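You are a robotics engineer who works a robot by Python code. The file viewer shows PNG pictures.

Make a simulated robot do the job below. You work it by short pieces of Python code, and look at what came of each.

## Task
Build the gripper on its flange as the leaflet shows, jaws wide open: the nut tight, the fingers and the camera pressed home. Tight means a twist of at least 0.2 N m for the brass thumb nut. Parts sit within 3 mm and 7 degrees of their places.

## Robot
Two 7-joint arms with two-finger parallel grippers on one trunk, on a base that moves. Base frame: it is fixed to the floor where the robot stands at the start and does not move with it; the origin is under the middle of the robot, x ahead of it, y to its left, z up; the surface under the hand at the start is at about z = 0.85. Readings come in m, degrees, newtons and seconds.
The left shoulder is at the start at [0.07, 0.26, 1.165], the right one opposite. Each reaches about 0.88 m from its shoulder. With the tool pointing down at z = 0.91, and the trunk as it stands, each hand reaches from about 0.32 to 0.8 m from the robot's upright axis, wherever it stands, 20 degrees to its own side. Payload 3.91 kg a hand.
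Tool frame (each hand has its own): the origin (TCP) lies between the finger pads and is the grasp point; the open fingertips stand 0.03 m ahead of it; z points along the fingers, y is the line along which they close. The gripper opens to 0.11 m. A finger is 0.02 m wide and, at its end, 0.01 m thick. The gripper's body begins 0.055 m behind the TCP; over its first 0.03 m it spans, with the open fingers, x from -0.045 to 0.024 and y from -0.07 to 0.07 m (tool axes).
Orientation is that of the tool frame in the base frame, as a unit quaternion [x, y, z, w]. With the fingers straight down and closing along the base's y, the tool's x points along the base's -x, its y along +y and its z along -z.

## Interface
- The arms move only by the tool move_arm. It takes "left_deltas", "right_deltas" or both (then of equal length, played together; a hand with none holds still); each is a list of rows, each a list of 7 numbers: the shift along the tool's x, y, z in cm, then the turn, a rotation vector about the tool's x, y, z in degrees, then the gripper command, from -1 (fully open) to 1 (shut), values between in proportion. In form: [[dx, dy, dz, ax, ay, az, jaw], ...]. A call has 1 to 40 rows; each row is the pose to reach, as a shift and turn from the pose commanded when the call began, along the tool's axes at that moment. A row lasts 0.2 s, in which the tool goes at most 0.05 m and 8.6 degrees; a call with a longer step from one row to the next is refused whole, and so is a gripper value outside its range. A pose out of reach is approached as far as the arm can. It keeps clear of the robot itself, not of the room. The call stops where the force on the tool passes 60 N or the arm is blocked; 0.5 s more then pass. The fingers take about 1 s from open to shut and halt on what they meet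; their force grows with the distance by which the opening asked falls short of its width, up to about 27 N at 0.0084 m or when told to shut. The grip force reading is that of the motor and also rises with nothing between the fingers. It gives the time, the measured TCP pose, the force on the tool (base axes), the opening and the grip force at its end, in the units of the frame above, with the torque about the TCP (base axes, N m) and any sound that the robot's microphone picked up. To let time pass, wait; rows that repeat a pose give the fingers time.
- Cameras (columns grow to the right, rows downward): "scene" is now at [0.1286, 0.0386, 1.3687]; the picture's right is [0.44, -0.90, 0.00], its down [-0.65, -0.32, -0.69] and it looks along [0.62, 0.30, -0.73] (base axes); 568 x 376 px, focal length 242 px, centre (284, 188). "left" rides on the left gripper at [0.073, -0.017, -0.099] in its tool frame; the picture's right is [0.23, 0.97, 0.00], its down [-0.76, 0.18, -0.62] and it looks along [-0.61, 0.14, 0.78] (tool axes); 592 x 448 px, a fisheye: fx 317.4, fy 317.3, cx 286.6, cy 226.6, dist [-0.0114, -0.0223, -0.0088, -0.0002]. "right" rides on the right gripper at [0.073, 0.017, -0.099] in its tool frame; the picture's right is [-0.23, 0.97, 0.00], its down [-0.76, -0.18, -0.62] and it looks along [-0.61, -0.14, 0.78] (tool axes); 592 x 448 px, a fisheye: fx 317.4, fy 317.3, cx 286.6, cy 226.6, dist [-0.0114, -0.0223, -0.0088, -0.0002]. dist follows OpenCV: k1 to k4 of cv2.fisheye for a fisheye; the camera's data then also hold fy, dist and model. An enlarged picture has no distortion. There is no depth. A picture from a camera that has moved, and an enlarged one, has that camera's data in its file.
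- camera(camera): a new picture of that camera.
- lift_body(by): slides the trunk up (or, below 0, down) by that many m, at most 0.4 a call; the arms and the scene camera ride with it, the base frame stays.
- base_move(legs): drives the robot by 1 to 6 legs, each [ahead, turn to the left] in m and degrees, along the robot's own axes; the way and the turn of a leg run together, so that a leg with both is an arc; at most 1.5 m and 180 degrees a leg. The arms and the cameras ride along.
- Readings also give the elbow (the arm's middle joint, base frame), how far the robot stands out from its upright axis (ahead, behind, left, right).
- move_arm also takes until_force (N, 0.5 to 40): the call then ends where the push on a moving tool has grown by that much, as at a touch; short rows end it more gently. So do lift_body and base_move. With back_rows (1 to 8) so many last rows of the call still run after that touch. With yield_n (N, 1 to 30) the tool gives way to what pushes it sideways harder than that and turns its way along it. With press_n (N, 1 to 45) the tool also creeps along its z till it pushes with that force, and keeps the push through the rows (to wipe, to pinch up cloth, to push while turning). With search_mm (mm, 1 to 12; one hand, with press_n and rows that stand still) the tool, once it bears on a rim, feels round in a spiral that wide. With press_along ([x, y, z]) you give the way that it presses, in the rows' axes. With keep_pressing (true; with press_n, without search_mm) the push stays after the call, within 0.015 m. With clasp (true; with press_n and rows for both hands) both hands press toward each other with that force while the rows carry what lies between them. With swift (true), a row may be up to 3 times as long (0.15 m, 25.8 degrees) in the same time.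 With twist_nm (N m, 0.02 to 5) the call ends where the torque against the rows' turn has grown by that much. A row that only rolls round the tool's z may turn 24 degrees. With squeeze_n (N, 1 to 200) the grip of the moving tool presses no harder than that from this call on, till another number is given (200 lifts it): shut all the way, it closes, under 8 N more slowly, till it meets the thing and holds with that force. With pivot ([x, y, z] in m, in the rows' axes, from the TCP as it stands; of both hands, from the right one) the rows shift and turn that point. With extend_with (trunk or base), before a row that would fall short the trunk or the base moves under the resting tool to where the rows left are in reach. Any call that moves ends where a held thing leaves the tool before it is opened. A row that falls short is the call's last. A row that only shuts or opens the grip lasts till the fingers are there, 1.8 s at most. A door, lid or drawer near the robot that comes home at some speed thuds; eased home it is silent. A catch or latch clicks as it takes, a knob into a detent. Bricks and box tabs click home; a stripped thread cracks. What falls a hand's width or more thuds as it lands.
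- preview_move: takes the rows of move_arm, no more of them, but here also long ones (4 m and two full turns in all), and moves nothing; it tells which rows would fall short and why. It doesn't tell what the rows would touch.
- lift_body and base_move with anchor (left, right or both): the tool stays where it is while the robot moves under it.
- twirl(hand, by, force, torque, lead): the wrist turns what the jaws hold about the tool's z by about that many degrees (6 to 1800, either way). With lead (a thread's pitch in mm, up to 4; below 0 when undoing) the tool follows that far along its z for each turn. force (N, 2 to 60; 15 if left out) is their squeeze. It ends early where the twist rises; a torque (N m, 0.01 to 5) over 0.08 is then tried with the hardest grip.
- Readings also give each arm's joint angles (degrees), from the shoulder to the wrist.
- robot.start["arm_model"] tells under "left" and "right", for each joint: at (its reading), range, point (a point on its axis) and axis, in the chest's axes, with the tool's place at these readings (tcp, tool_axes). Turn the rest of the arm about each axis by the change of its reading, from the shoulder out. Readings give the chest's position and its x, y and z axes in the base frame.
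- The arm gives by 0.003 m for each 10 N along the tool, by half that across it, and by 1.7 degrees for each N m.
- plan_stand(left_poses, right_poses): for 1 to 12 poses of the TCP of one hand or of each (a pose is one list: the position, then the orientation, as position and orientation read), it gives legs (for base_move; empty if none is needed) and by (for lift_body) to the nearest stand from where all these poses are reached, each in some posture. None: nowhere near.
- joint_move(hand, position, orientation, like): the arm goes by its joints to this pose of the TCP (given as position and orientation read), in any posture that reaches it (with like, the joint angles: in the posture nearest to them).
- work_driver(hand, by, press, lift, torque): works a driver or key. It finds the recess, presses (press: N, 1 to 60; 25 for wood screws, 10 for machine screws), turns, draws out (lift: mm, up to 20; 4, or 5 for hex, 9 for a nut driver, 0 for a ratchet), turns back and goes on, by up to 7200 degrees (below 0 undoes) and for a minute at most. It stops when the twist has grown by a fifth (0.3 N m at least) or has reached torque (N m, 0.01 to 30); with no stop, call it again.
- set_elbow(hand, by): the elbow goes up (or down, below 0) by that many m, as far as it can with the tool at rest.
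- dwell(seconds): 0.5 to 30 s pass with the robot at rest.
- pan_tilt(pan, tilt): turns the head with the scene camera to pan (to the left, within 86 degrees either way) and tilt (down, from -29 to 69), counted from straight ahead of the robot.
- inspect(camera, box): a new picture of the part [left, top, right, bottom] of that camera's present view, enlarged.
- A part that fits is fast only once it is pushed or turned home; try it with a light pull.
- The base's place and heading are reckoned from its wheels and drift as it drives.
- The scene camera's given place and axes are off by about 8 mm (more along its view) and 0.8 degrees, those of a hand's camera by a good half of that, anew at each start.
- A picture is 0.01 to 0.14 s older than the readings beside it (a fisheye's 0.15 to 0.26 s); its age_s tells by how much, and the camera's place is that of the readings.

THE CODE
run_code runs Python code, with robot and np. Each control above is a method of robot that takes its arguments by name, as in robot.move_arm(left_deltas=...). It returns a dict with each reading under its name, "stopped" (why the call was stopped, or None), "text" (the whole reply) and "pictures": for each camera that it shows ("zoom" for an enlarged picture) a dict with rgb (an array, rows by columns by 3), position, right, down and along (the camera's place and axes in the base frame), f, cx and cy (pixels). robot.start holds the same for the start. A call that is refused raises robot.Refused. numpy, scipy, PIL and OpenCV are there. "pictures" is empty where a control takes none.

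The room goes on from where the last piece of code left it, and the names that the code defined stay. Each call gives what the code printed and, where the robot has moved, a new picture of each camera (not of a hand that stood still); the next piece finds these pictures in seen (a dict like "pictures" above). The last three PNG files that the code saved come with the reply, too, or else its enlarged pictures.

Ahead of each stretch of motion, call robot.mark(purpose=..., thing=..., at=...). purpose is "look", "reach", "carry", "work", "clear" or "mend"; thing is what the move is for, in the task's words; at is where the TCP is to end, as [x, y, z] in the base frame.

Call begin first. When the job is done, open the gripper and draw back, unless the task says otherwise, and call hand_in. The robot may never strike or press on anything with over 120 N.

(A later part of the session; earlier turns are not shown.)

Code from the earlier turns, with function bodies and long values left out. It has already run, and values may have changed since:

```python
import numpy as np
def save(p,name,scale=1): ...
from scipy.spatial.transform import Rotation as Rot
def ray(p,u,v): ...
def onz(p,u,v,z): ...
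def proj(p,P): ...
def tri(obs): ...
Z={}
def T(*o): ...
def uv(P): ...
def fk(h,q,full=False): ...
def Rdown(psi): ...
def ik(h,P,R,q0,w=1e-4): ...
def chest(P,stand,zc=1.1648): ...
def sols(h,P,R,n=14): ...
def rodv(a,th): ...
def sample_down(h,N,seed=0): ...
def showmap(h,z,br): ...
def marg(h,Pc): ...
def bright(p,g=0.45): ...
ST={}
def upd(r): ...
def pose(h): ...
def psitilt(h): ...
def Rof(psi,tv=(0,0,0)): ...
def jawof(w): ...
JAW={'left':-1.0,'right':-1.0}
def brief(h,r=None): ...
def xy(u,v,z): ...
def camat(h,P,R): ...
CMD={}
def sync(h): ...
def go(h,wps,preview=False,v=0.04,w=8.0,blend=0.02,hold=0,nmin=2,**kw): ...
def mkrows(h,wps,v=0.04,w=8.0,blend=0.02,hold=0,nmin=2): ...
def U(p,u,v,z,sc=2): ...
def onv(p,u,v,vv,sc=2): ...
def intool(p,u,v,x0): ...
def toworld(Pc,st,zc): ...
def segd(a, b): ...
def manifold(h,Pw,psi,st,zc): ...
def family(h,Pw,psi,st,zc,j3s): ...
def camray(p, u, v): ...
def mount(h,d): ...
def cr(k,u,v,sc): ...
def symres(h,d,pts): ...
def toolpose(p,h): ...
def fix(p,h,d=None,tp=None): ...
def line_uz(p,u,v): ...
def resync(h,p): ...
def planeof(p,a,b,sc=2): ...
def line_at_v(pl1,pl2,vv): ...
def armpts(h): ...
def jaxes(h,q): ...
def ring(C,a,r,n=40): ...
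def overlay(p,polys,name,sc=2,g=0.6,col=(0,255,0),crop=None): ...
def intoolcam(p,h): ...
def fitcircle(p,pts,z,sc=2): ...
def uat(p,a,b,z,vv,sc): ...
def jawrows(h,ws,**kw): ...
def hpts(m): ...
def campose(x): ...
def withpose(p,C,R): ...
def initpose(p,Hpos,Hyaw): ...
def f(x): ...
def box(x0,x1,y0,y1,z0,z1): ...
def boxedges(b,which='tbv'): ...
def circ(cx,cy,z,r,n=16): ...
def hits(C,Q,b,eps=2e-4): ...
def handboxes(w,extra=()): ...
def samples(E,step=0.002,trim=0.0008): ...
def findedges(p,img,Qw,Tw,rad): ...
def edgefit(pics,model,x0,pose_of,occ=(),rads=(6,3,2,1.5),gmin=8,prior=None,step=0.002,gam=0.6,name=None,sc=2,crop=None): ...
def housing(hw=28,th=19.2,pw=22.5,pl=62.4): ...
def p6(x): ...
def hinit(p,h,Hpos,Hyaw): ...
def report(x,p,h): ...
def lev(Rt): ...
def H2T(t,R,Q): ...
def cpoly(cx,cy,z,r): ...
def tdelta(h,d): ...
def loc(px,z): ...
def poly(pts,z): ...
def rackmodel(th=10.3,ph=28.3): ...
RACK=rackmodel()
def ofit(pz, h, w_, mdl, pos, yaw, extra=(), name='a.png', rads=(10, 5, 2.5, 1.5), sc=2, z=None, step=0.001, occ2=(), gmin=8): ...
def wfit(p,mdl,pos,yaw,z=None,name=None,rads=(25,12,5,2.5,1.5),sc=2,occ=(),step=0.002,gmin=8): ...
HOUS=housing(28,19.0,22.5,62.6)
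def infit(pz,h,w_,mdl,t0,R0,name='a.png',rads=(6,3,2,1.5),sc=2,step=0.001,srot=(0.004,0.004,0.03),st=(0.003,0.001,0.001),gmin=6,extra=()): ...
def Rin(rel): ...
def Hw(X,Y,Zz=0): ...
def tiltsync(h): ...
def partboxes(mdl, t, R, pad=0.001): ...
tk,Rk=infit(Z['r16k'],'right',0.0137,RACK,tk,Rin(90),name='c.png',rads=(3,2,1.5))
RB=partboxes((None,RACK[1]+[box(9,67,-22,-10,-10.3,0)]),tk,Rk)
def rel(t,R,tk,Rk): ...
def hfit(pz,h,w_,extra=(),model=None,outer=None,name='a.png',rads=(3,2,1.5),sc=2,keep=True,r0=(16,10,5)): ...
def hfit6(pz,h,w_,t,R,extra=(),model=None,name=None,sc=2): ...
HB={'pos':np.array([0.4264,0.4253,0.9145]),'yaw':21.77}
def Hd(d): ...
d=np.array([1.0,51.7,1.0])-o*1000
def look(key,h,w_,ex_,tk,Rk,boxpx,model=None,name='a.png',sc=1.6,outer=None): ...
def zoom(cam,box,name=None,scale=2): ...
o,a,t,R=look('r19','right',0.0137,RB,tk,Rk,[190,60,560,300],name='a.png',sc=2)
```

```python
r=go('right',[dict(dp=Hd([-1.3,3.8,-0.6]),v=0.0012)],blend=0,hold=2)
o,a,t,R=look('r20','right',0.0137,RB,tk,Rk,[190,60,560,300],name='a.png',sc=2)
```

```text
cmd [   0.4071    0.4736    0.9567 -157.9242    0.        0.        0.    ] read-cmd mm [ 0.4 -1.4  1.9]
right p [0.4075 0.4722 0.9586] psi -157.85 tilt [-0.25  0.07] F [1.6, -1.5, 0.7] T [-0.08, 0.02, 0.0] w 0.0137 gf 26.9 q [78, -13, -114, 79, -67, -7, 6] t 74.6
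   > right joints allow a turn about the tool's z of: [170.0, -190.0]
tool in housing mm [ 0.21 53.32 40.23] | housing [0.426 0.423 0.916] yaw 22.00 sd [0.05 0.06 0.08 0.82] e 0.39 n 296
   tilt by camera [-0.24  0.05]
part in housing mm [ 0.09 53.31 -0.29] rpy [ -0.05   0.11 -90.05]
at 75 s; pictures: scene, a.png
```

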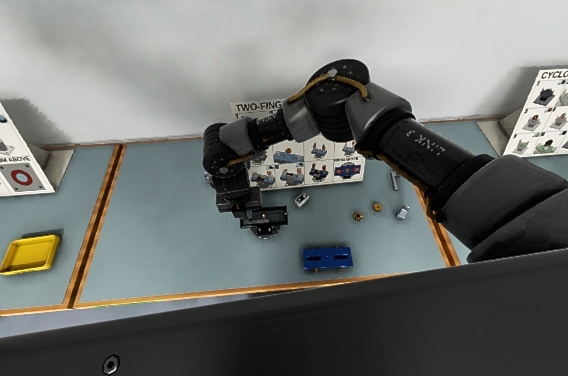

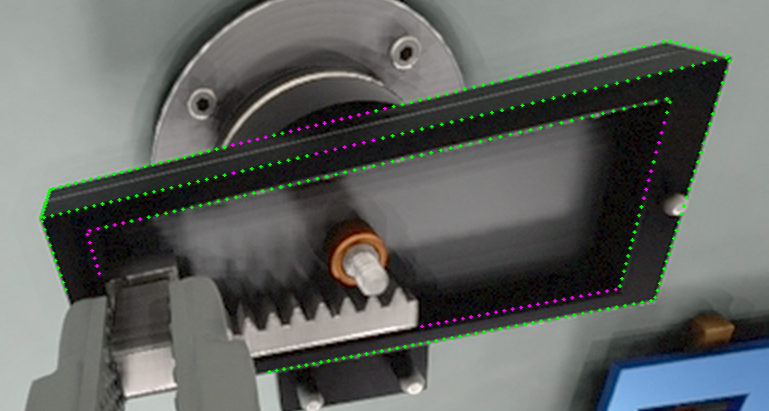

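```python
Z['s20']=zoom('scene',[360,155,432,203]);save(bright(Z['s20'],0.7),'a.png',1.6)
g=onz(seen['scene'],397,172,0.886);print(g,uv(g))
Pk,yk=wfit(Z['s20'],RACK,[g[0],g[1],0.858],198,z=0.858,name='b.png',sc=2,rads=(20,12,6,3,2),step=0.001)
print(uv(Pk))
```

```text
[0.735  0.0414 0.886 ] [ 0.6884 -0.2611  0.886 ]
base [0.7431 0.0385 0.858 ] yaw 206.62 sd [0.12 0.14 0.01 3.39] e 0.72 n 132
[ 0.6945 -0.267   0.858 ]
at 75 s; pictures: a.png, b.png
```

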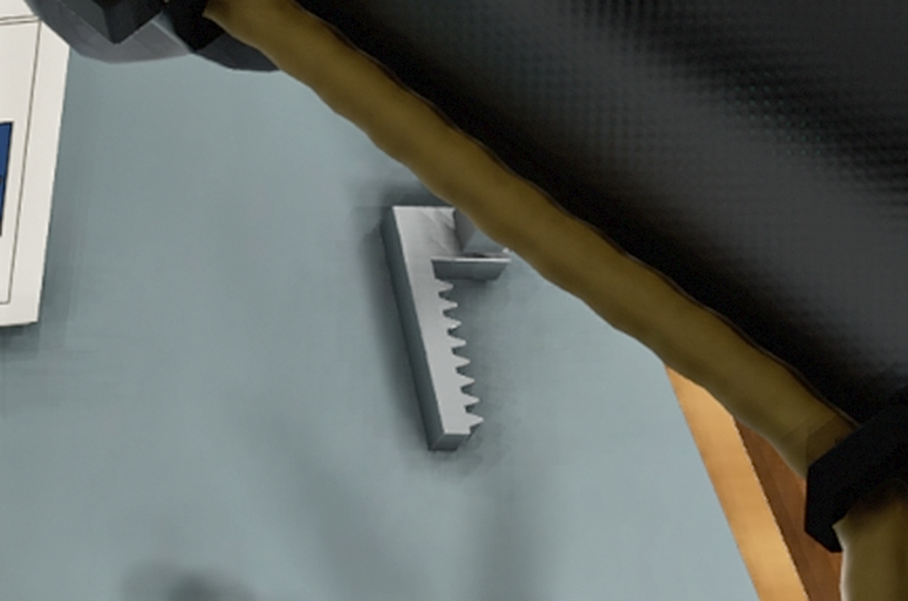

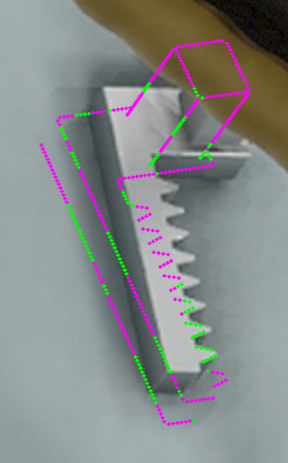

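```python
ps=Z['s20'];A_=onz(ps,392/1.6,207/1.6,0.858);B_=onz(ps,444/1.6,434/1.6,0.858);ex=(B_-A_)/np.linalg.norm(B_-A_);ey=np.array([-ex[1],ex[0],0])
Pk=A_+0.0092*ex+0.022*ey+[-0.002,0,0];yk=np.degrees(np.arctan2(ex[1],ex[0]))%360;print(Pk,uv(Pk),yk,np.linalg.norm(B_-A_))
def checked(h,wp,**kw):
    rows,_,_=mkrows(h,wp,**{k:v for k,v in kw.items() if k in('v','w','blend')});t=robot.preview_move(**{h+'_deltas':rows})['text']
    if 'every row is in reach' not in t: print(t);raise SystemExit('not in reach')
    return go(h,wp,**kw)
robot.mark(purpose='clear',thing='first rack',at=(CMD['right'][:3]+[0,0,0.04]).round(3).tolist())
r=jawrows('right',[0.022,0.026])
robot.mark(purpose='reach',thing='second rack',at=[round(Pk[0],3),round(Pk[1],3),0.9])
r=checked('right',[dict(z=1.0,v=0.025),dict(p=np.r_[Pk[:2]+[-0.02,0.04],0.99],psi=yk-275,jaw=jawof(0.036)),dict(p=np.r_[Pk[:2],0.95],psi=yk-270,v=0.025)])
Z['r21']=zoom('right',[120,60,360,260]);Pk,yk,t,R=ofit(Z['r21'],'right',0.036,RACK,Pk,yk,name='a.png',sc=2,rads=(14,8,4,2.5,1.5),z=0.858)
Z['s21h']=zoom('scene',[230,190,315,246],'b.png',1.6)
```

```text
[0.7483 0.0294 0.858 ] [ 0.6956 -0.2775  0.858 ] 195.77525676905032 0.07585605637198589
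right p [0.4042 0.4727 0.9567] psi -157.85 tilt [-0.27  0.18] F [0.2, 0.1, 0.7] T [0.06, 0.03, 0.0] w 0.0256 gf 0.1 q [78, -13, -114, 79, -67, -7, 6] t 75.6
   > right joints allow a turn about the tool's z of: [170.0, -190.0]
cmd [  0.7483   0.0294   0.95   -74.2247   0.       0.       0.    ] read-cmd mm [-0.   1.5  1. ]
right p [0.7483 0.0309 0.951 ] psi -73.99 tilt [-0.02  0.16] F [0.3, 0.2, -1.1] T [-0.02, 0.0, 0.0] w 0.0359 gf 0.1 q [84, 45, -126, 69, -51, 9, -142] t 79.9
   > right joints allow a turn about the tool's z of: [340.0, -40.0]
in tool mm [-0.57 -2.48 92.96] | base [0.7442 0.0297 0.858 ] yaw 195.43 sd [0.04 0.03 0.01 0.93] e 0.64 n 403
at 80 s; pictures: scene, right, a.png, b.png
```

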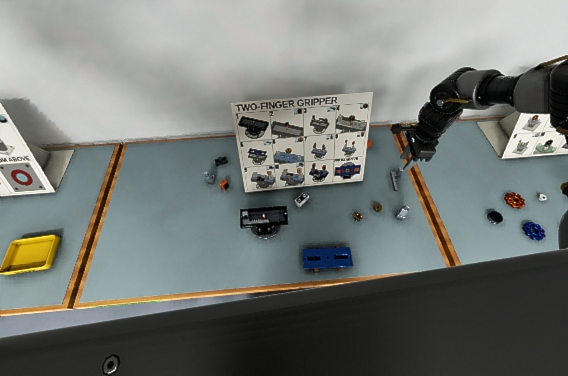

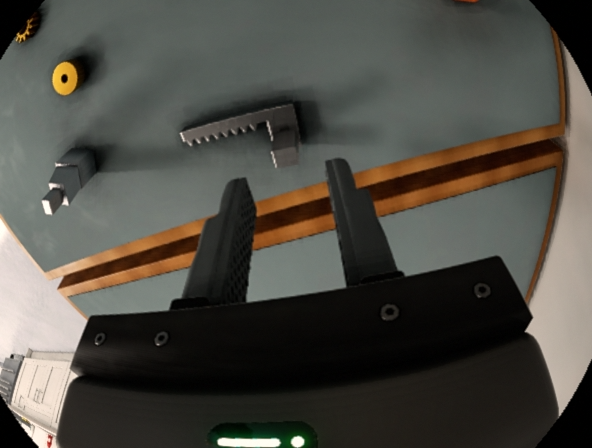

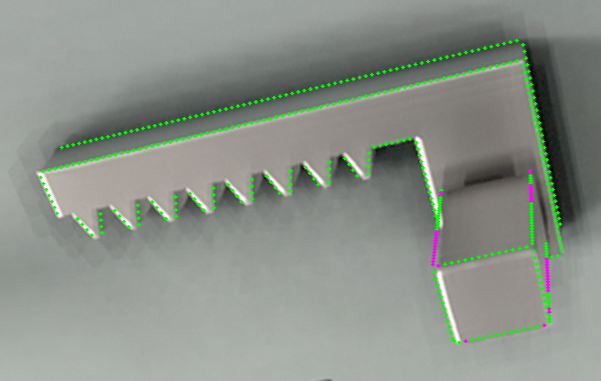

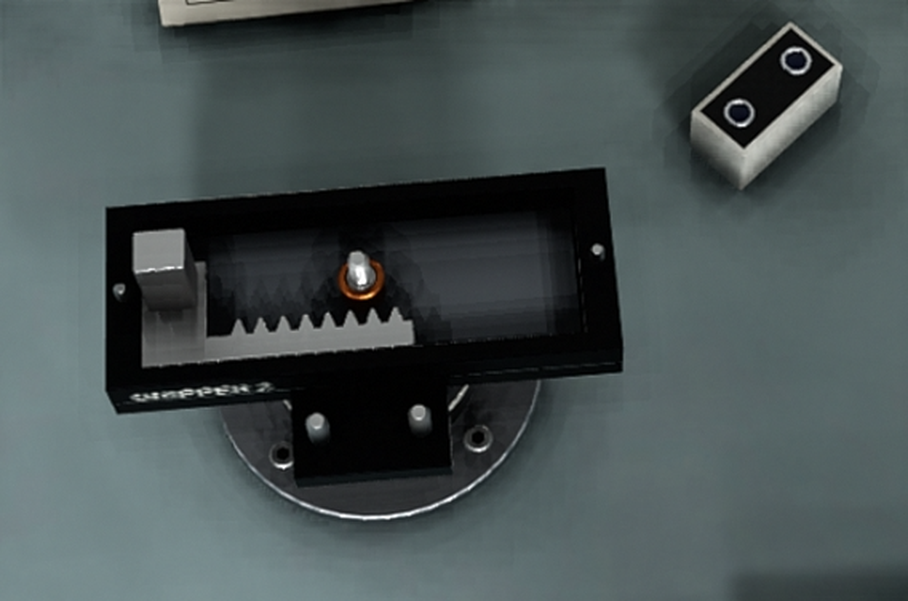

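```python
Pk,yk,t,R=ofit(Z['r21'],'right',0.036,RACK,Pk,yk,name=None,rads=(3,2.5,1.5))
d=t*1000-[0,0,41.5]
r=go('right',[dict(dp=tdelta('right',[d[0],d[1],d[2]-25]),psi=CMD['right'][3]+(yk-270-psitilt('right')[0]),v=0.02),dict(dp=[0,0,-0.025],v=0.015,jaw=jawof(0.028))])
r=jawrows('right',[0.02,0.0])
Z['r22']=zoom('right',[130,110,350,270]);tk,Rk=infit(Z['r22'],'right',0.0137,RACK,np.array([0,0,0.0415]),Rin(270),name='b.png',rads=(8,4,2,1.5))
assert 0.012<ST['right_gripper_width']<0.015
HB={'pos':np.array([0.4265,0.423,0.9163]),'yaw':21.95}
robot.mark(purpose='carry',thing='second rack into the pocket',at=Hw(0,-53,41).round(3).tolist())
Pt=Hw(-1.5,-51,tk[2]*1000+10.3+6)
r=checked('right',[dict(z=0.95,v=0.025),dict(p=xy(0.66,-0.17,1.01),psi=-95),dict(p=np.r_[Hw(-1.5,-53)[:2],1.01],psi=-158.0),dict(p=Pt,v=0.02)])
Z['r23k']=zoom('right',[130,110,350,270]);tk,Rk=infit(Z['r23k'],'right',0.0137,RACK,tk,Rin(270),name='b.png',rads=(3,2,1.5))
RB=partboxes((None,RACK[1]+[box(9,67,-22,-10,-10.3,0)]),tk,Rk)
o,a,t,R=look('r23','right',0.0137,RB,tk,Rk,[40,50,400,300],name='a.png',sc=2)
```

```text
in tool mm [-0.07 -2.01 91.24] | base [0.7445 0.0303 0.8597] yaw 195.41 sd [0.06 0.04 0.17 0.85] e 0.49 n 403
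cmd [  0.7464   0.0288   0.9003 -74.8181   0.       0.       0.    ] read-cmd mm [ 1.1 -0.8 -0.3]
right p [0.7475 0.028  0.9   ] psi -74.63 tilt [ 0.02 -0.16] F [-0.6, -0.1, 0.5] T [0.01, 0.01, 0.01] w 0.0278 gf 0.1 q [77, 42, -125, 61, -46, 10, -143] t 81.1
   > right joints allow a turn about the tool's z of: [360.0, -40.0]
right p [0.7476 0.0282 0.8999] psi -74.63 tilt [0. 0.] F [0.2, -0.2, 0.6] T [0.02, -0.03, -0.01] w 0.0133 gf 26.3 q [77, 42, -125, 61, -46, 10, -143] t 82.1
   > right joints allow a turn about the tool's z of: [360.0, -40.0]
in tool mm [-0.44 -0.18 40.98] rot deg [ 1.24 -2.69  0.16] sd [0.06 0.03 0.17 3.35 2.63 1.33] e 0.19 n 270
cmd [   0.4442    0.3751    0.9736 -158.        0.        0.        0.    ] read-cmd mm [-1.4  0.3  1.1]
right p [0.4428 0.3754 0.9747] psi -157.63 tilt [0.2  0.16] F [-0.9, -0.3, -1.8] T [-0.07, -0.01, -0.02] w 0.0133 gf 26.6 q [80, 4, -112, 100, -69, -13, 9] t 86.0
   > right joints allow a turn about the tool's z of: [160.0, -190.0]
in tool mm [ 0.06 -0.22 40.96] rot deg [0.37 0.12 0.08] sd [0.07 0.04 0.17 2.46 2.63 1.14] e 0.14 n 257
tool in housing mm [ -2.9  -51.84  55.09] | housing [0.4263 0.4235 0.9177] yaw 21.98 sd [0.05 0.05 0.11 0.62] e 0.26 n 334
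   tilt by camera [0.03 0.16]
part in housing mm [ -2.94 -51.55  14.13] rpy [ 0.02 -0.46 90.21]
at 86 s; pictures: scene, right, b.png, a.png
```

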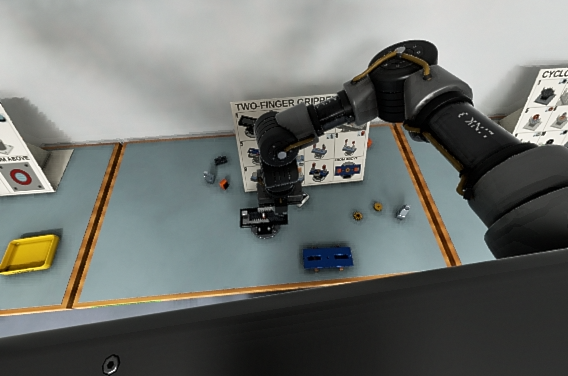

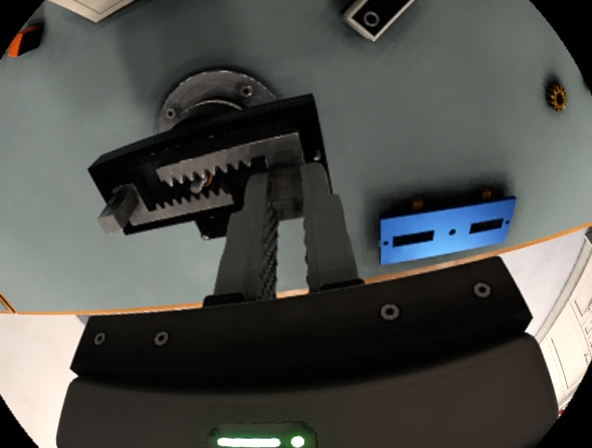

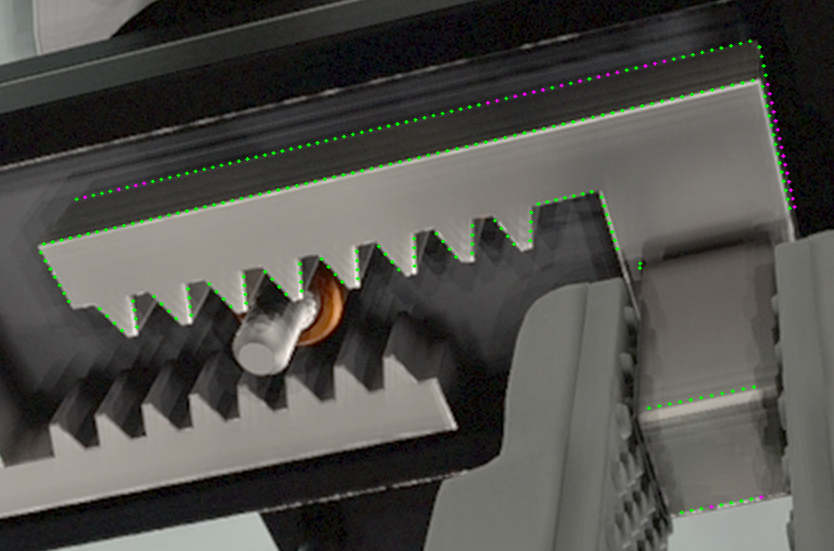

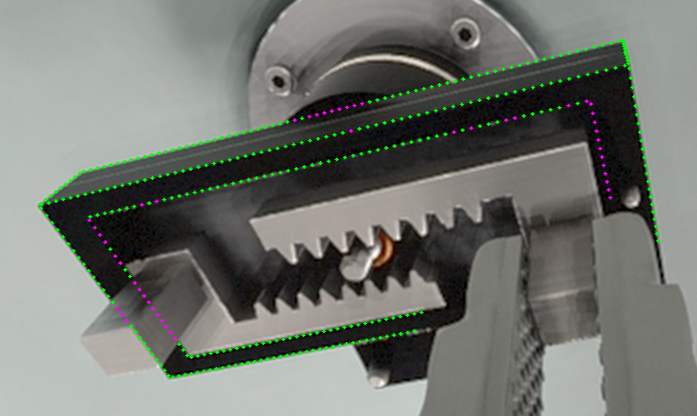

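```python
r=go('right',[dict(dp=Hd([1.5,0.2,-2.0]),psi=CMD['right'][3]-0.2,v=0.002),dict(dp=Hd([0,0,-11.2]),v=0.002)],blend=0,until_force=4)
o,a,t,R=look('r24','right',0.0137,RB,tk,Rk,[40,50,400,300],name='a.png',sc=1.6)
```

```text
cmd [   0.4455    0.3759    0.9604 -158.2       0.        0.        0.    ] read-cmd mm [-2.  -0.3  0.8]
right p [0.4435 0.3756 0.9612] psi -157.63 tilt [0.2  0.16] F [0.5, -0.6, -2.4] T [0.0, -0.02, 0.02] w 0.0133 gf 27.0 q [79, 4, -113, 98, -68, -14, 7] t 87.8
   > right joints allow a turn about the tool's z of: [170.0, -190.0]
tool in housing mm [ -0.84 -50.95  43.68] | housing [0.4262 0.4223 0.9176] yaw 22.10 sd [0.06 0.05 0.12 0.83] e 0.32 n 289
   tilt by camera [0.05 0.18]
part in housing mm [ -0.89 -50.65   2.72] rpy [ 0.03 -0.49 90.22]
at 88 s; pictures: scene, right, a.png
```

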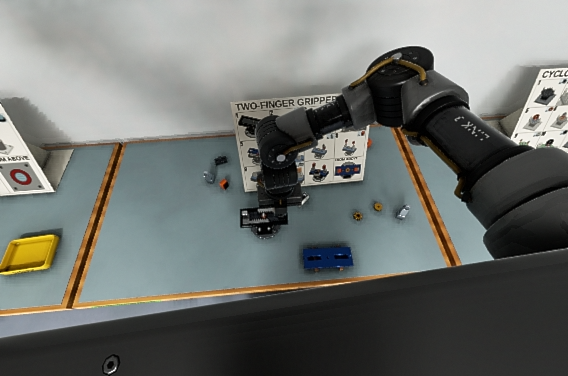

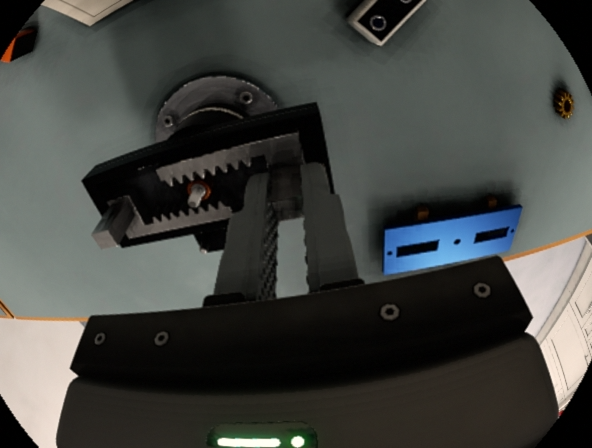

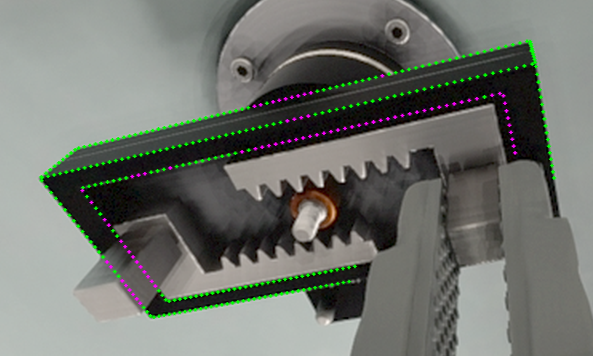

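```python
r=go('right',[dict(dp=Hd([1.5,-3.9,-2.3]),v=0.0012)],blend=0,hold=2)
o,a,t,R=look('r25','right',0.0137,RB,tk,Rk,[40,50,400,300],name='a.png',sc=1.6)
Z['s25']=zoom('scene',[335,190,407,238]);save(bright(Z['s25'],0.7),'b.png',1.6)
Z['r25p']=zoom('right',[520,60,592,150]);save(bright(Z['r25p'],0.6),'c.png',1.2)
```

```text
cmd [   0.4483    0.3728    0.9581 -158.2       0.        0.        0.    ] read-cmd mm [-0.9  1.   0.6]
right p [0.4474 0.3738 0.9587] psi -157.63 tilt [0.2  0.16] F [-1.2, 1.5, -1.5] T [0.03, 0.05, -0.01] w 0.0133 gf 26.9 q [79, 4, -113, 98, -67, -14, 6] t 89.1
   > right joints allow a turn about the tool's z of: [170.0, -190.0]
tool in housing mm [  0.16 -53.28  40.11] | housing [0.4273 0.4238 0.9179] yaw 22.06 sd [0.06 0.04 0.15 0.73] e 0.31 n 303
   tilt by camera [0.17 0.17]
part in housing mm [  0.15 -52.9   -0.85] rpy [-0.02 -0.59 90.16]
at 89 s; pictures: scene, right, a.png, b.png, c.png
```

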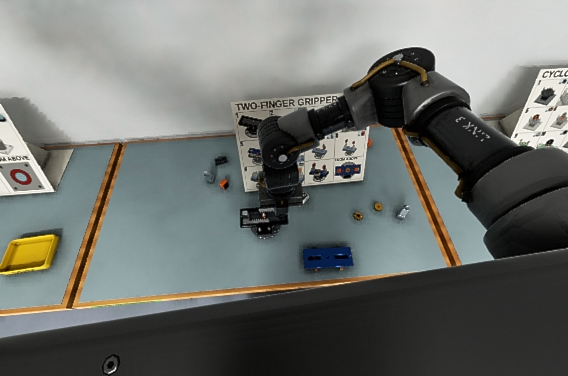

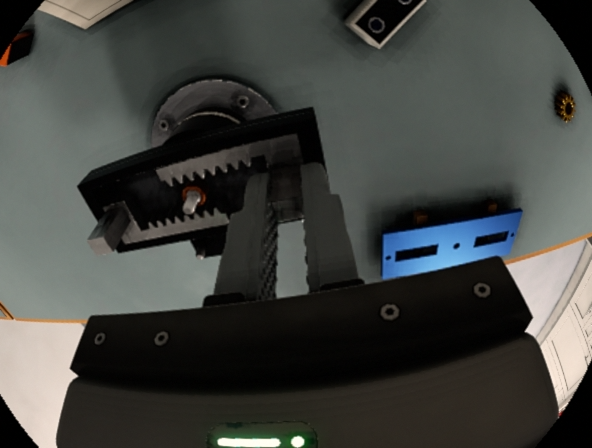

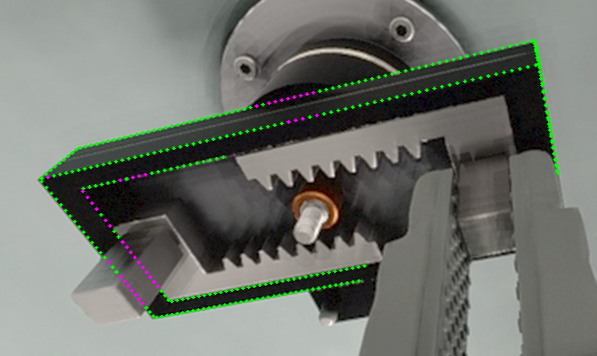

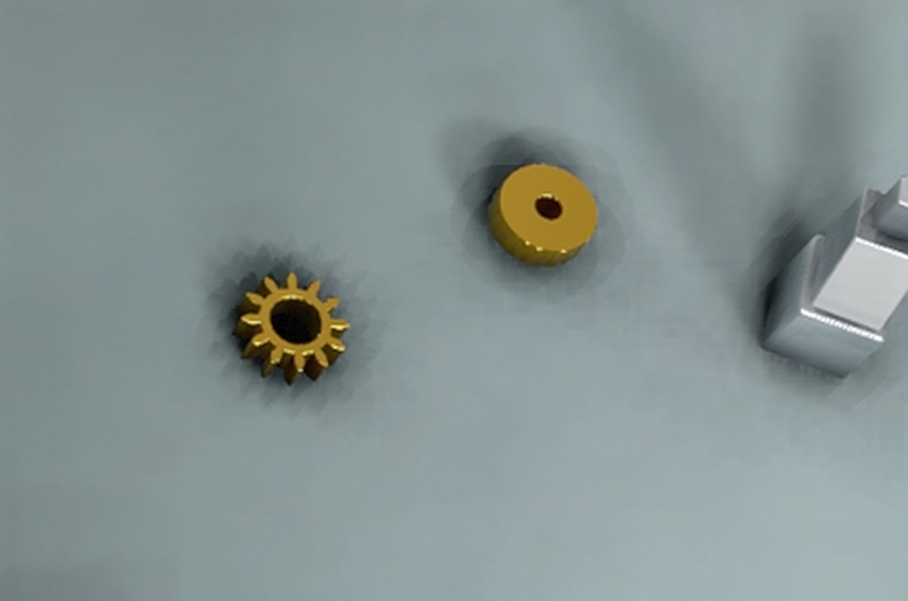

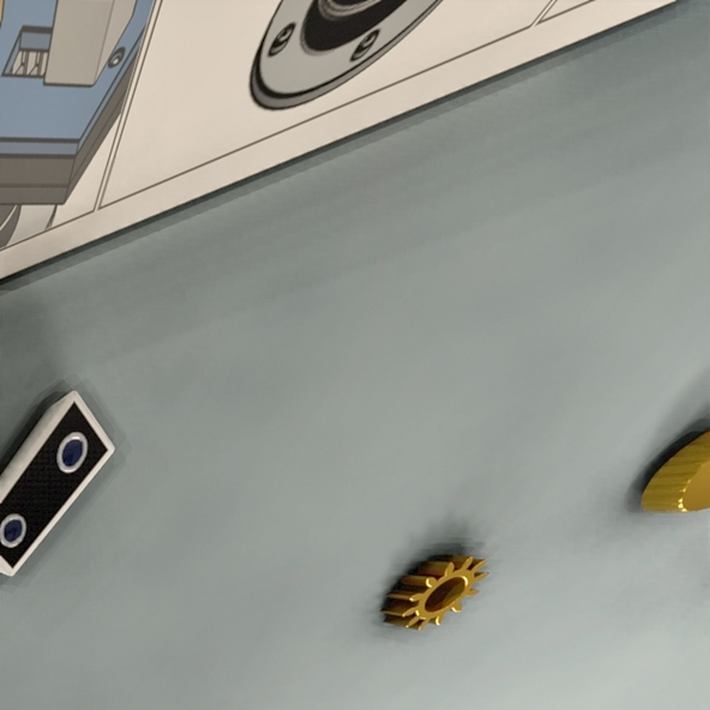

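```python
ps=Z['s25'];Pp=onz(ps,295/1.6,319/1.6,0.858);dd=onz(ps,349/1.6,325/1.6,0.858)-onz(ps,242/1.6,319/1.6,0.858);yp=np.degrees(np.arctan2(dd[1],dd[0]))
Pn_=onz(ps,548/1.6,207/1.6,0.858)
print(Pp,uv(Pp),yp,np.linalg.norm(dd),'nut',Pn_,'by right cam',onz(fix(Z['r25p'],'right'),447/1.2,593/1.2,0.858))
# teeth at yp+30k; the closing line (psi+90) lies midway between two teeth
cands=[yp+15-90+30*k for k in range(-6,3)];psi_p=min(cands,key=lambda a:abs(a+150));print(psi_p)
robot.mark(purpose='clear',thing='second rack',at=(CMD['right'][:3]+[0,0,0.04]).round(3).tolist())
r=jawrows('right',[0.022,0.026])
robot.mark(purpose='reach',thing='pinion',at=[round(Pp[0],3),round(Pp[1],3),0.884])
r=checked('right',[dict(z=0.997,v=0.025),dict(p=np.r_[Pp[:2]+[-0.015,0.04],0.97],psi=psi_p,jaw=jawof(0.044)),dict(p=np.r_[Pp[:2]-[0.002,0],0.925],v=0.025)])
Z['r26']=zoom('right',[240,90,340,190]);save(bright(Z['r26'],0.6),'a.png',2)
Z['s26h']=zoom('scene',[230,190,315,246]);save(bright(Z['s26h'],0.7),'b.png',1.8)
```

```text
[0.5424 0.1409 0.858 ] [ 0.5529 -0.0919  0.858 ] -75.98955219232757 0.027691720502459573 nut [0.595  0.0817 0.858 ] by right cam [0.5393 0.1401 0.858 ]
-150.98955219232755
right p [0.4475 0.3736 0.9587] psi -157.63 tilt [0.2  0.16] F [0.0, 0.2, 0.7] T [0.01, -0.03, 0.0] w 0.0262 gf 0.1 q [79, 4, -113, 98, -67, -14, 6] t 90.1
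   > right joints allow a turn about the tool's z of: [170.0, -190.0]
cmd [   0.5404    0.1409    0.925  -150.9896    0.        0.        0.    ] read-cmd mm [ 0.5 -0.7 -0.6]
right p [0.5409 0.1402 0.9244] psi -150.45 tilt [ 0.14 -0.08] F [-0.2, 0.3, -0.6] T [0.02, 0.0, 0.0] w 0.0491 gf 0.2 q [77, 41, -120, 109, -55, -22, -30] t 93.2
   > right joints allow a turn about the tool's z of: [200.0, -150.0]
at 93 s; pictures: scene, right, a.png, b.png
```

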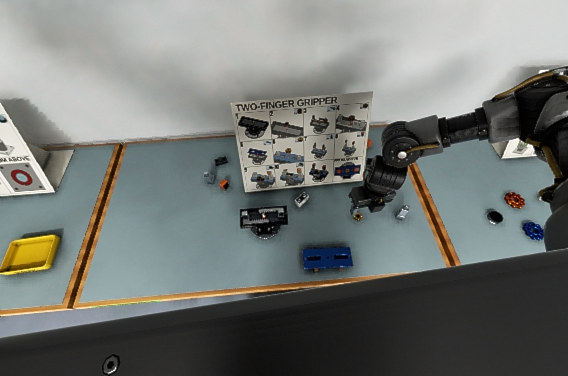

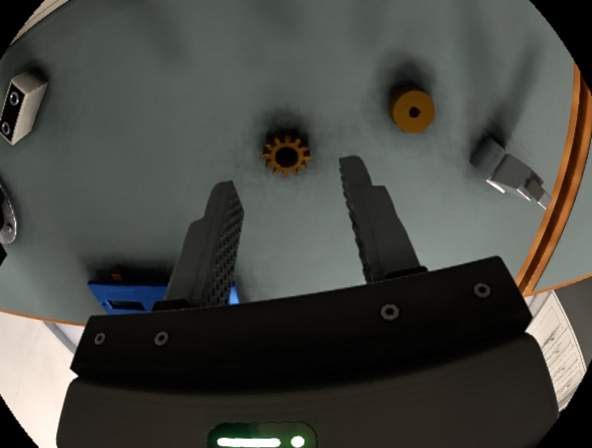

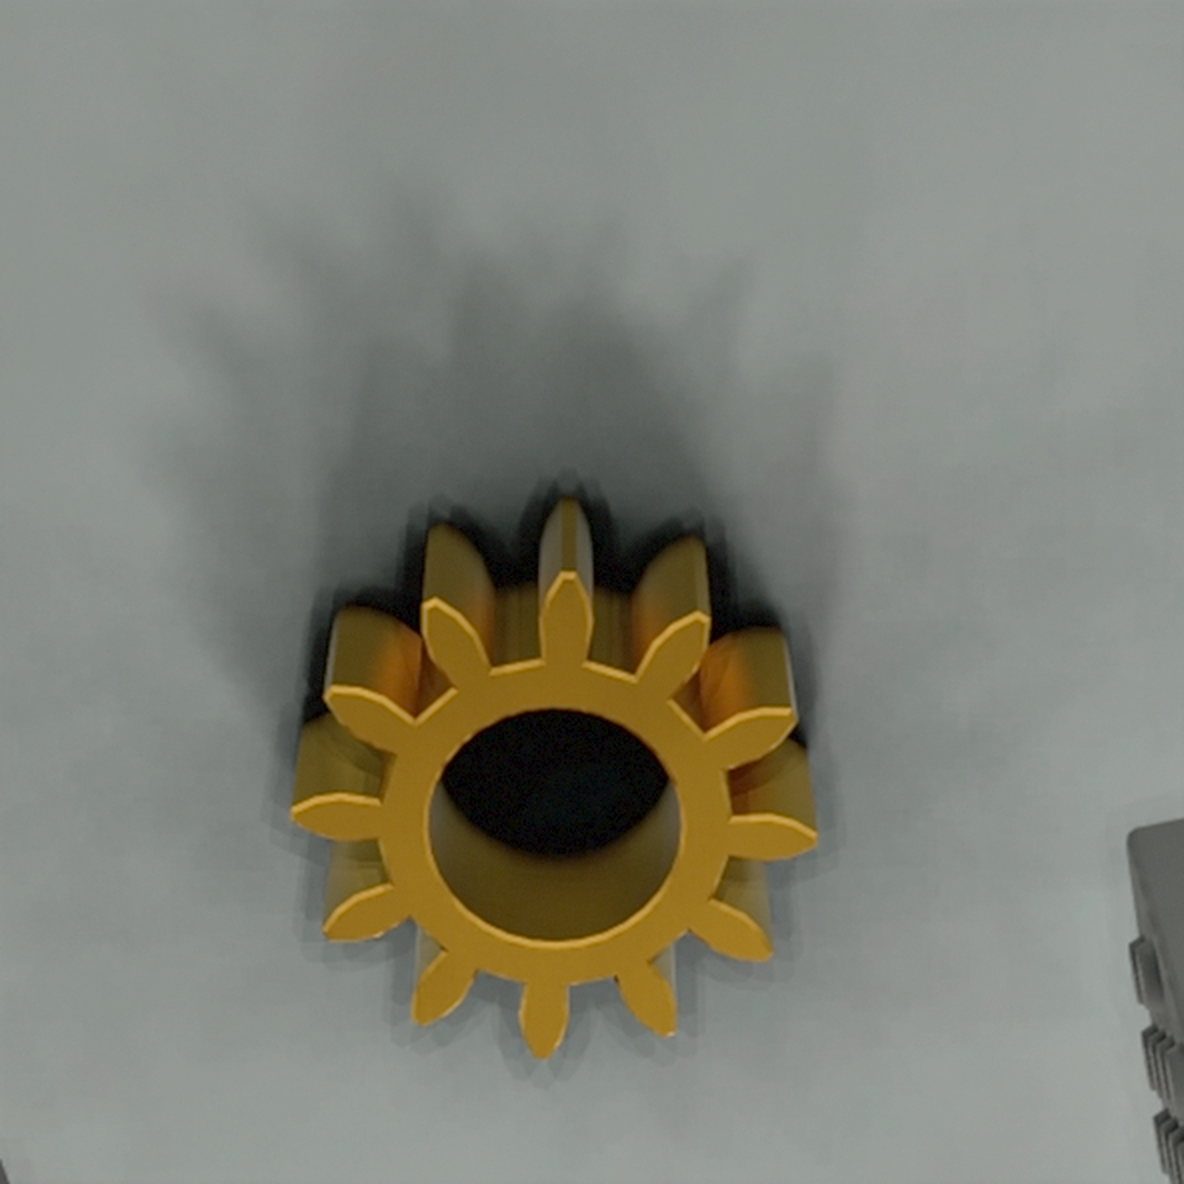

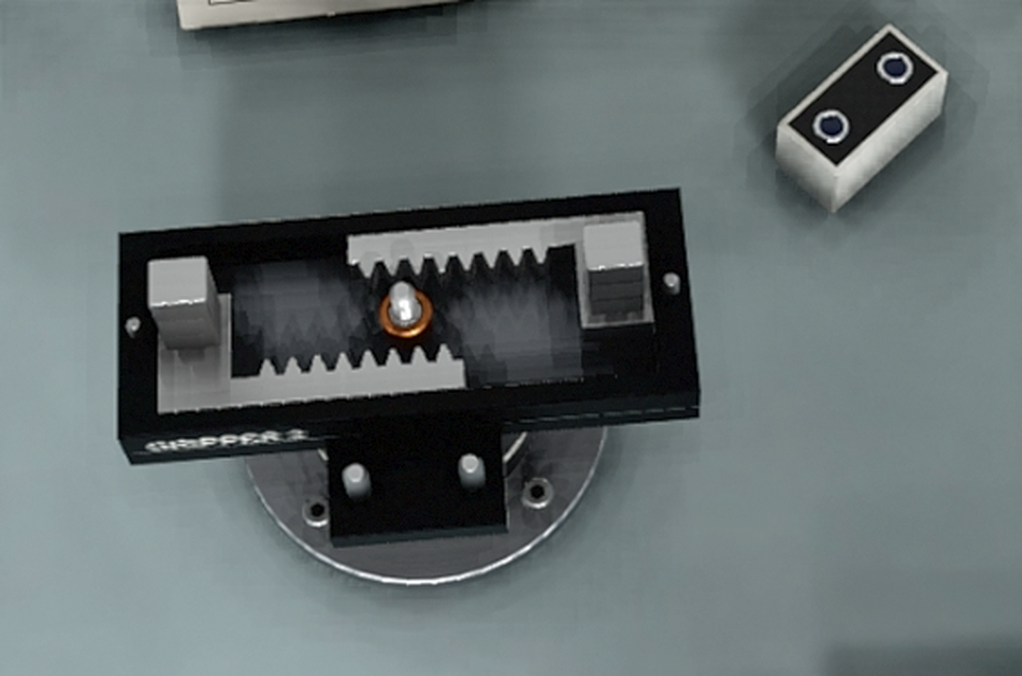

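```python
_mk2=mkrows
def mkrows(h,wps,v=0.04,w=8.0,blend=0.02,hold=0,nmin=2):
    rows,end,Y=_mk2(h,wps,v,w,blend,hold,nmin)
    ts=[JAW[h]]+[d['jaw'] for d in wps if 'jaw' in d];k=0;prev=ts[0]
    for r in rows:   # the opening changes in one step, at the start of its stretch
        while k+1<len(ts) and abs(r[6]-ts[k])>0.12*abs(ts[k+1]-ts[k]) and (r[6]-ts[k])*(ts[k+1]-ts[k])>0: k+=1
        r[6]=round(float(ts[k]),4)
    rows[-1][6]=round(float(ts[-1]),4)
    return rows,end,Y
p=fix(Z['r26'],'right');P,Rt=toolpose(Z['r26'],'right')
tips=[(568,573),(703,615),(795,713),(816,838),(770,956),(671,1033),(542,1057),(419,1022),(326,935),(292,815),(327,692),(429,601)]
for z in (0.856,0.858,0.860):
    cc,r_,e=fitcircle(p,tips,z);Q=np.array([onz(p,u/2,v/2,z)[:2] for u,v in tips])-cc
    ph=np.degrees(np.angle(np.exp(12j*np.arctan2(Q[:,1],Q[:,0])).sum()))/12
    print(z,cc,2000*r_,ph,'bore',2000*fitcircle(p,[(430,826),(553,709),(680,828),(553,942)],z)[1])
top=onz(p,568/2,573/2,0.858)
for z in (0.846,0.848,0.850): print(z,(onz(p,569/2,499/2,z)-top)*1000)
print(P,psitilt('right'))
```

```text
0.856 [0.5385 0.1398] 28.45968041131626 13.3861209960199 bore 13.613637396896397
0.858 [0.5395 0.1401] 28.121615702937387 13.38612099601997 bore 13.451924746218829
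0.86 [0.5404 0.1403] 27.783550994538018 13.386120996019962 bore 13.290212095530158
0.846 [ -0.6926  -0.2128 -12.    ]
0.848 [  0.0395  -0.0066 -10.    ]
0.85 [ 0.7715  0.1995 -8.    ]
[0.5421 0.1392 0.925 ] (np.float64(-150.45455208096138), array([ 0.14  , -0.0816,  0.    ]))
at 93 s; pictures: none, as the robot has not moved
```

```python
def pinmodel():
    E=circ(0,0,0,6.75,24)
    for k in range(12):
        Rk_=Rot.from_euler('z',30*k,degrees=True).as_matrix()
        for sg in (1,-1):
            E+=[e@Rk_.T for e in poly([(9.8,sg*1.2),(11.4,sg*1.35),(12.6,sg*1.05),(13.9,sg*0.35)],0)]
    return E,[]
PIN=pinmodel()
Pp,yp,t,R=ofit(Z['r26'],'right',0.049,PIN,[0.5398,0.1402,0.8587],13.39,name=None,rads=(4,2.5,1.5))
d=t*1000-[0,0,25.0]
r=go('right',[dict(dp=tdelta('right',[d[0],d[1],d[2]-20]),psi=CMD['right'][3]+(-151.6+150.45),v=0.015,jaw=jawof(0.038)),dict(dp=[0,0,-0.020],v=0.01)])
Z['r27']=zoom('right',[240,135,340,235]);tk,Rk=infit(Z['r27'],'right',0.038,PIN,np.array([0,0,0.025]),Rin(15),name='a.png',rads=(10,5,2.5,1.5),st=(0.003,0.003,0.002),sc=1.5)
```

```text
in tool mm [-0.83 -1.68 64.62] | base [0.5406 0.1404 0.8604] yaw 13.16 sd [0.16 0.04 0.33 1.04] e 0.26 n 96
cmd [   0.5389    0.142     0.8854 -152.1396    0.        0.        0.    ] read-cmd mm [-0.6 -1.3  1.5]
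right p [0.5383 0.1407 0.8869] psi -151.87 tilt [0.11 0.03] F [0.2, -0.7, -0.7] T [0.04, -0.02, -0.01] w 0.0376 gf 0.1 q [72, 39, -120, 103, -51, -23, -33] t 94.7
   > right joints allow a turn about the tool's z of: [210.0, -140.0]
in tool mm [ 0.28  0.55 26.06] rot deg [ 0.09 -0.04  0.01] sd [0.15 0.03 0.24 3.47 2.02 1.46] e 0.27 n 92
at 95 s; pictures: scene, right, a.png
```

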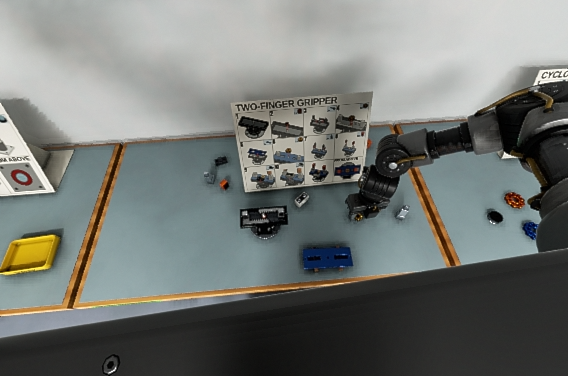

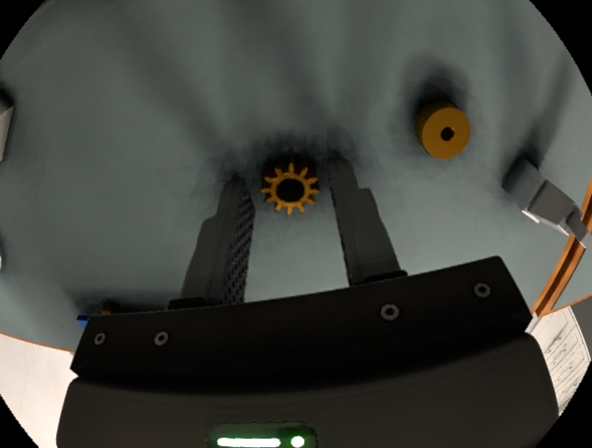

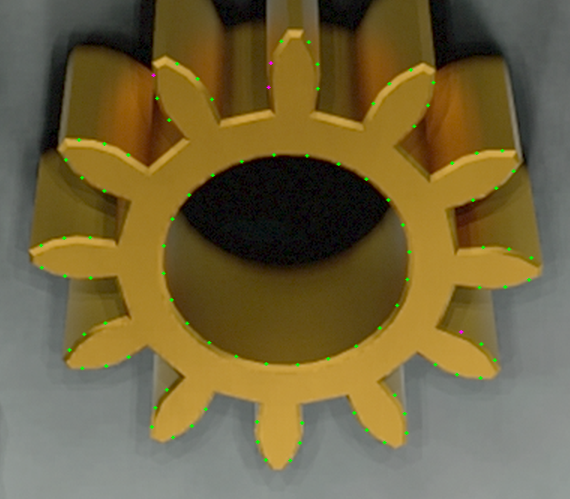

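```python
r=go('right',[dict(dp=[0,0,-0.002],v=0.002)],blend=0,nmin=1)
r=jawrows('right',[0.031,0.0],squeeze_n=20)
assert 0.024<ST['right_gripper_width']<0.029
HB={'pos':np.array([0.4265,0.423,0.9175]),'yaw':22.0}
robot.mark(purpose='carry',thing='pinion onto the bush',at=Hw(0,0,30).round(3).tolist())
r=checked('right',[dict(z=0.93,v=0.025),dict(p=xy(0.555,0.03,0.995),psi=-147),dict(p=np.r_[Hw(0,-8)[:2],0.997],psi=-144),dict(p=Hw(0,0,62),v=0.015),dict(p=Hw(0,0,54),v=0.006)])
Z['r28k']=zoom('right',[240,135,340,235]);save(bright(Z['r28k'],0.55),'b.png',2)
PB=[box(-14.5,14.5,-14.5,14.5,23,37)]
RK=[box(-10,10,43,63,-10,30),box(-10,10,-63,-43,-10,30)]
HOUS2=(HOUS[0][:12],HOUS[1]+[box(-6.5,6.5,45.5,61,0,28),box(-6.5,6.5,-61,-45.5,0,28)])
o,a,t,R=look('r28','right',0.027,PB,tk,Rk,[110,40,470,300],model=HOUS2,name='a.png',sc=2)
```

```text
cmd [   0.5389    0.142     0.8834 -152.1396    0.        0.        0.    ] read-cmd mm [ 0.2 -1.1 -0.5]
right p [0.5391 0.1409 0.8829] psi -151.87 tilt [0.11 0.03] F [-0.2, 1.2, -0.3] T [0.0, -0.02, 0.0] w 0.0376 gf 0.1 q [71, 39, -120, 103, -51, -23, -33] t 95.4
   > right joints allow a turn about the tool's z of: [210.0, -140.0]
right p [0.5385 0.1408 0.8849] psi -151.87 tilt [0.11 0.03] F [0.3, -0.3, 0.5] T [0.03, -0.02, -0.02] w 0.0259 gf 15.7 q [71, 39, -120, 103, -51, -23, -33] t 96.8
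   > right joints allow a turn about the tool's z of: [210.0, -140.0]
cmd [   0.4265    0.423     0.9715 -144.        0.        0.        0.    ] read-cmd mm [-2.1 -1.5  1.8]
right p [0.4244 0.4215 0.9733] psi -143.89 tilt [-0.07  0.22] F [0.1, -0.4, -1.6] T [-0.02, -0.01, 0.0] w 0.0259 gf 16.5 q [80, -4, -113, 92, -68, -10, -5] t 100.0
   > right joints allow a turn about the tool's z of: [180.0, -180.0]
tool in housing mm [-2.08 -1.   54.74] | housing [0.426  0.424  0.9181] yaw 21.97 sd [0.04 0.04 0.08 0.74] e 0.36 n 210
   tilt by camera [-0.13  0.21]
part in housing mm [-1.78 -1.48 28.68] rpy [  -0.18   -0.25 -150.79]
at 100 s; pictures: scene, right, b.png, a.png
```

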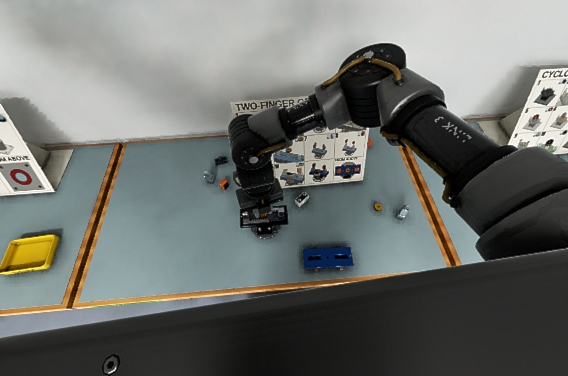

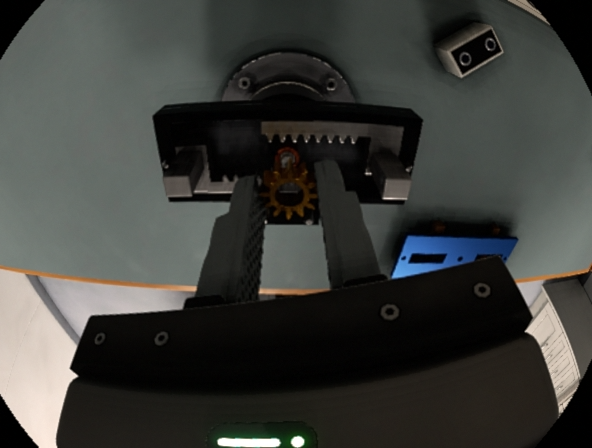

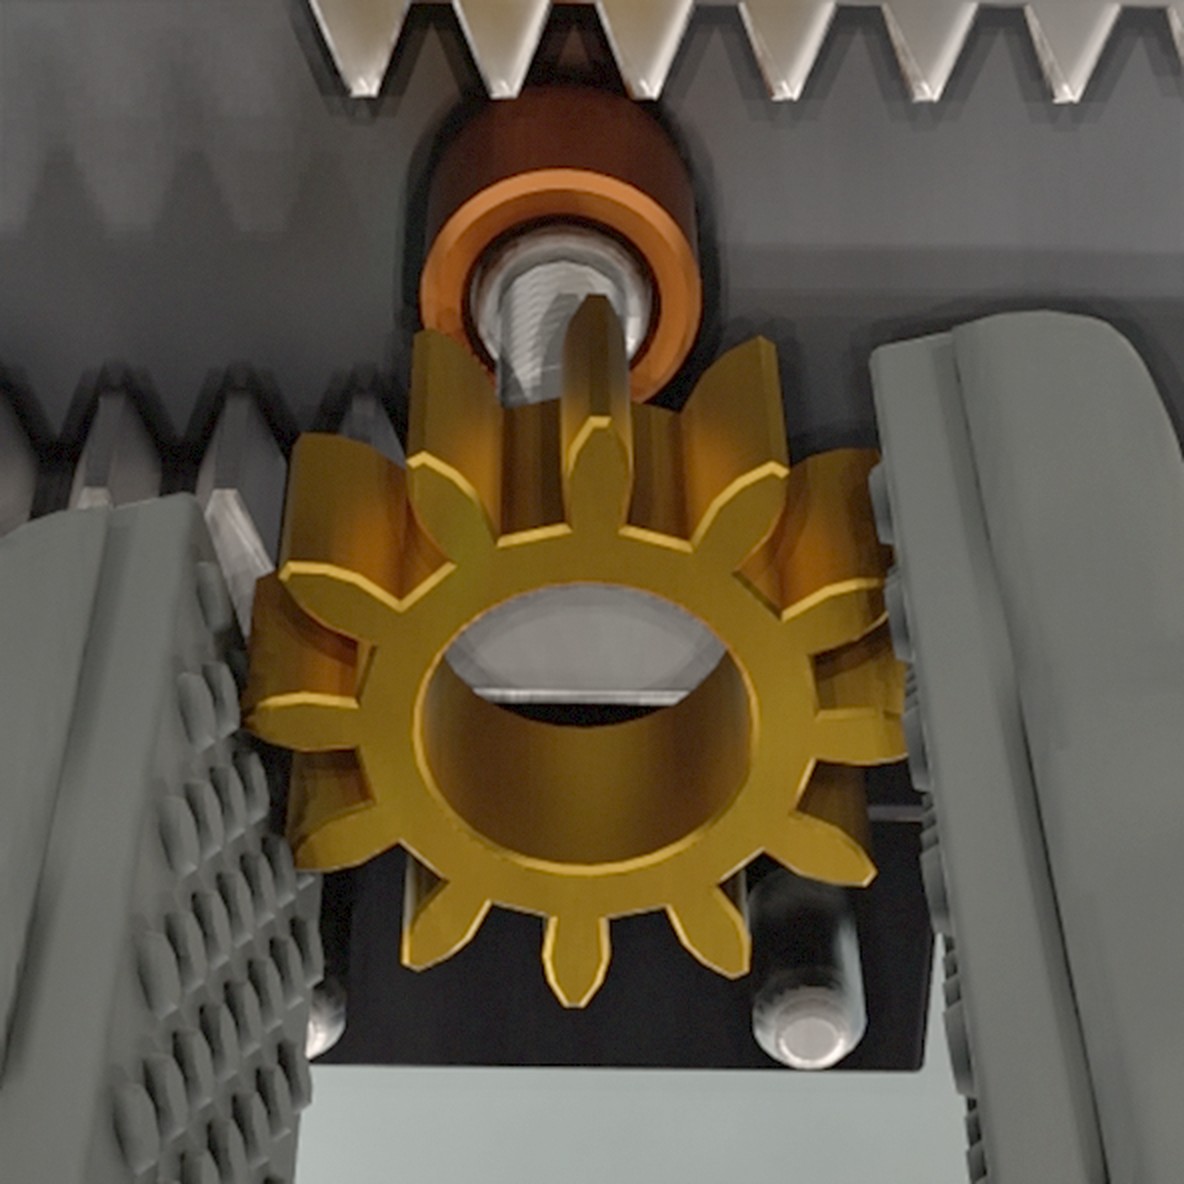

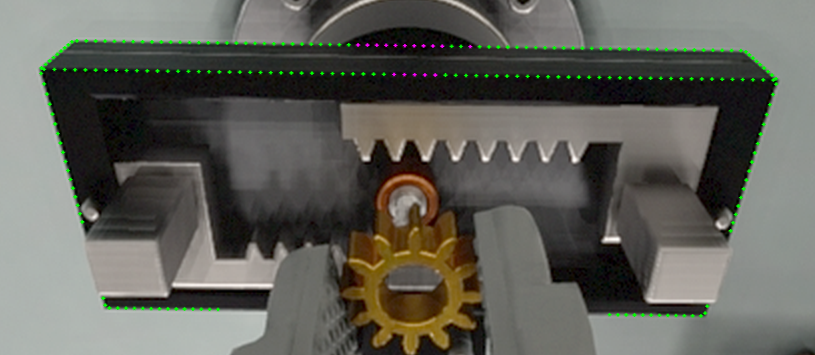

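```python
pt=intoolcam(Z['r28k'],'right')
tips=[(598,418),(781,467),(871,880),(741,974),(573,1006),(411,966),(284,570),(413,457)]
for z in (0.024,0.025,0.026):
    cc,r_,e=fitcircle(pt,tips,z);print(z,cc*1000,2000*r_,e*1000)
zk=0.024+(28.0-2000*fitcircle(pt,tips,0.024)[1])/(2000*(fitcircle(pt,tips,0.026)[1]-fitcircle(pt,tips,0.024)[1]))*0.002
cc,r_,e=fitcircle(pt,tips,zk);tk=np.r_[cc,zk]
def toH(Q): return (np.array(Q)-t)@R
Q=toH([onz(pt,u/2,v/2,zk) for u,v in tips]);Q-=toH(tk);print('pinion in tool',tk*1000,'in housing',toH(tk)*1000,'phase',np.degrees(np.angle(np.exp(12j*np.arctan2(Q[:,1],Q[:,0])).sum()))/12)
ph_=withpose(pt,R.T@(pt['position']-t),R.T@np.array([pt['right'],pt['down'],pt['along']]).T)
print('bush',fitcircle(ph_,[(420,300),(455,212),(560,168),(665,212),(702,300),(675,375)],-0.0005))
print('far teeth',[(onz(ph_,u/2,v/2,-0.0007)*1000).round(2).tolist() for u,v in [(364,96),(504,98),(647,99),(786,100)]])
print('near teeth',[(onz(ph_,u/2,v/2,-0.0007)*1000).round(2).tolist() for u,v in [(95,489),(225,490)]])
```

```text
0.024 [-0.782  -0.1085] 28.041312149602195 0.025239907862060502
0.025 [-1.4123 -0.2525] 28.26880127370468 0.02544467019633729
0.026 [-2.0427 -0.3965] 28.49629039780711 0.025649432530616263
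pinion in tool [-0.6675 -0.0823 23.8184] in housing [-2.8497 -1.1045 30.9268] phase -0.9491397664325519
bush (array([0.0003, 0.0001]), np.float64(0.0065775276579898255), np.float64(2.5436065512362186e-05))
far teeth [[10.14, 9.03, -0.7], [10.14, 2.75, -0.7], [10.19, -3.68, -0.7], [10.23, -9.92, -0.7]]
near teeth [[-10.05, 22.43, -0.7], [-10.01, 16.15, -0.7]]
at 100 s; pictures: none, as the robot has not moved
```

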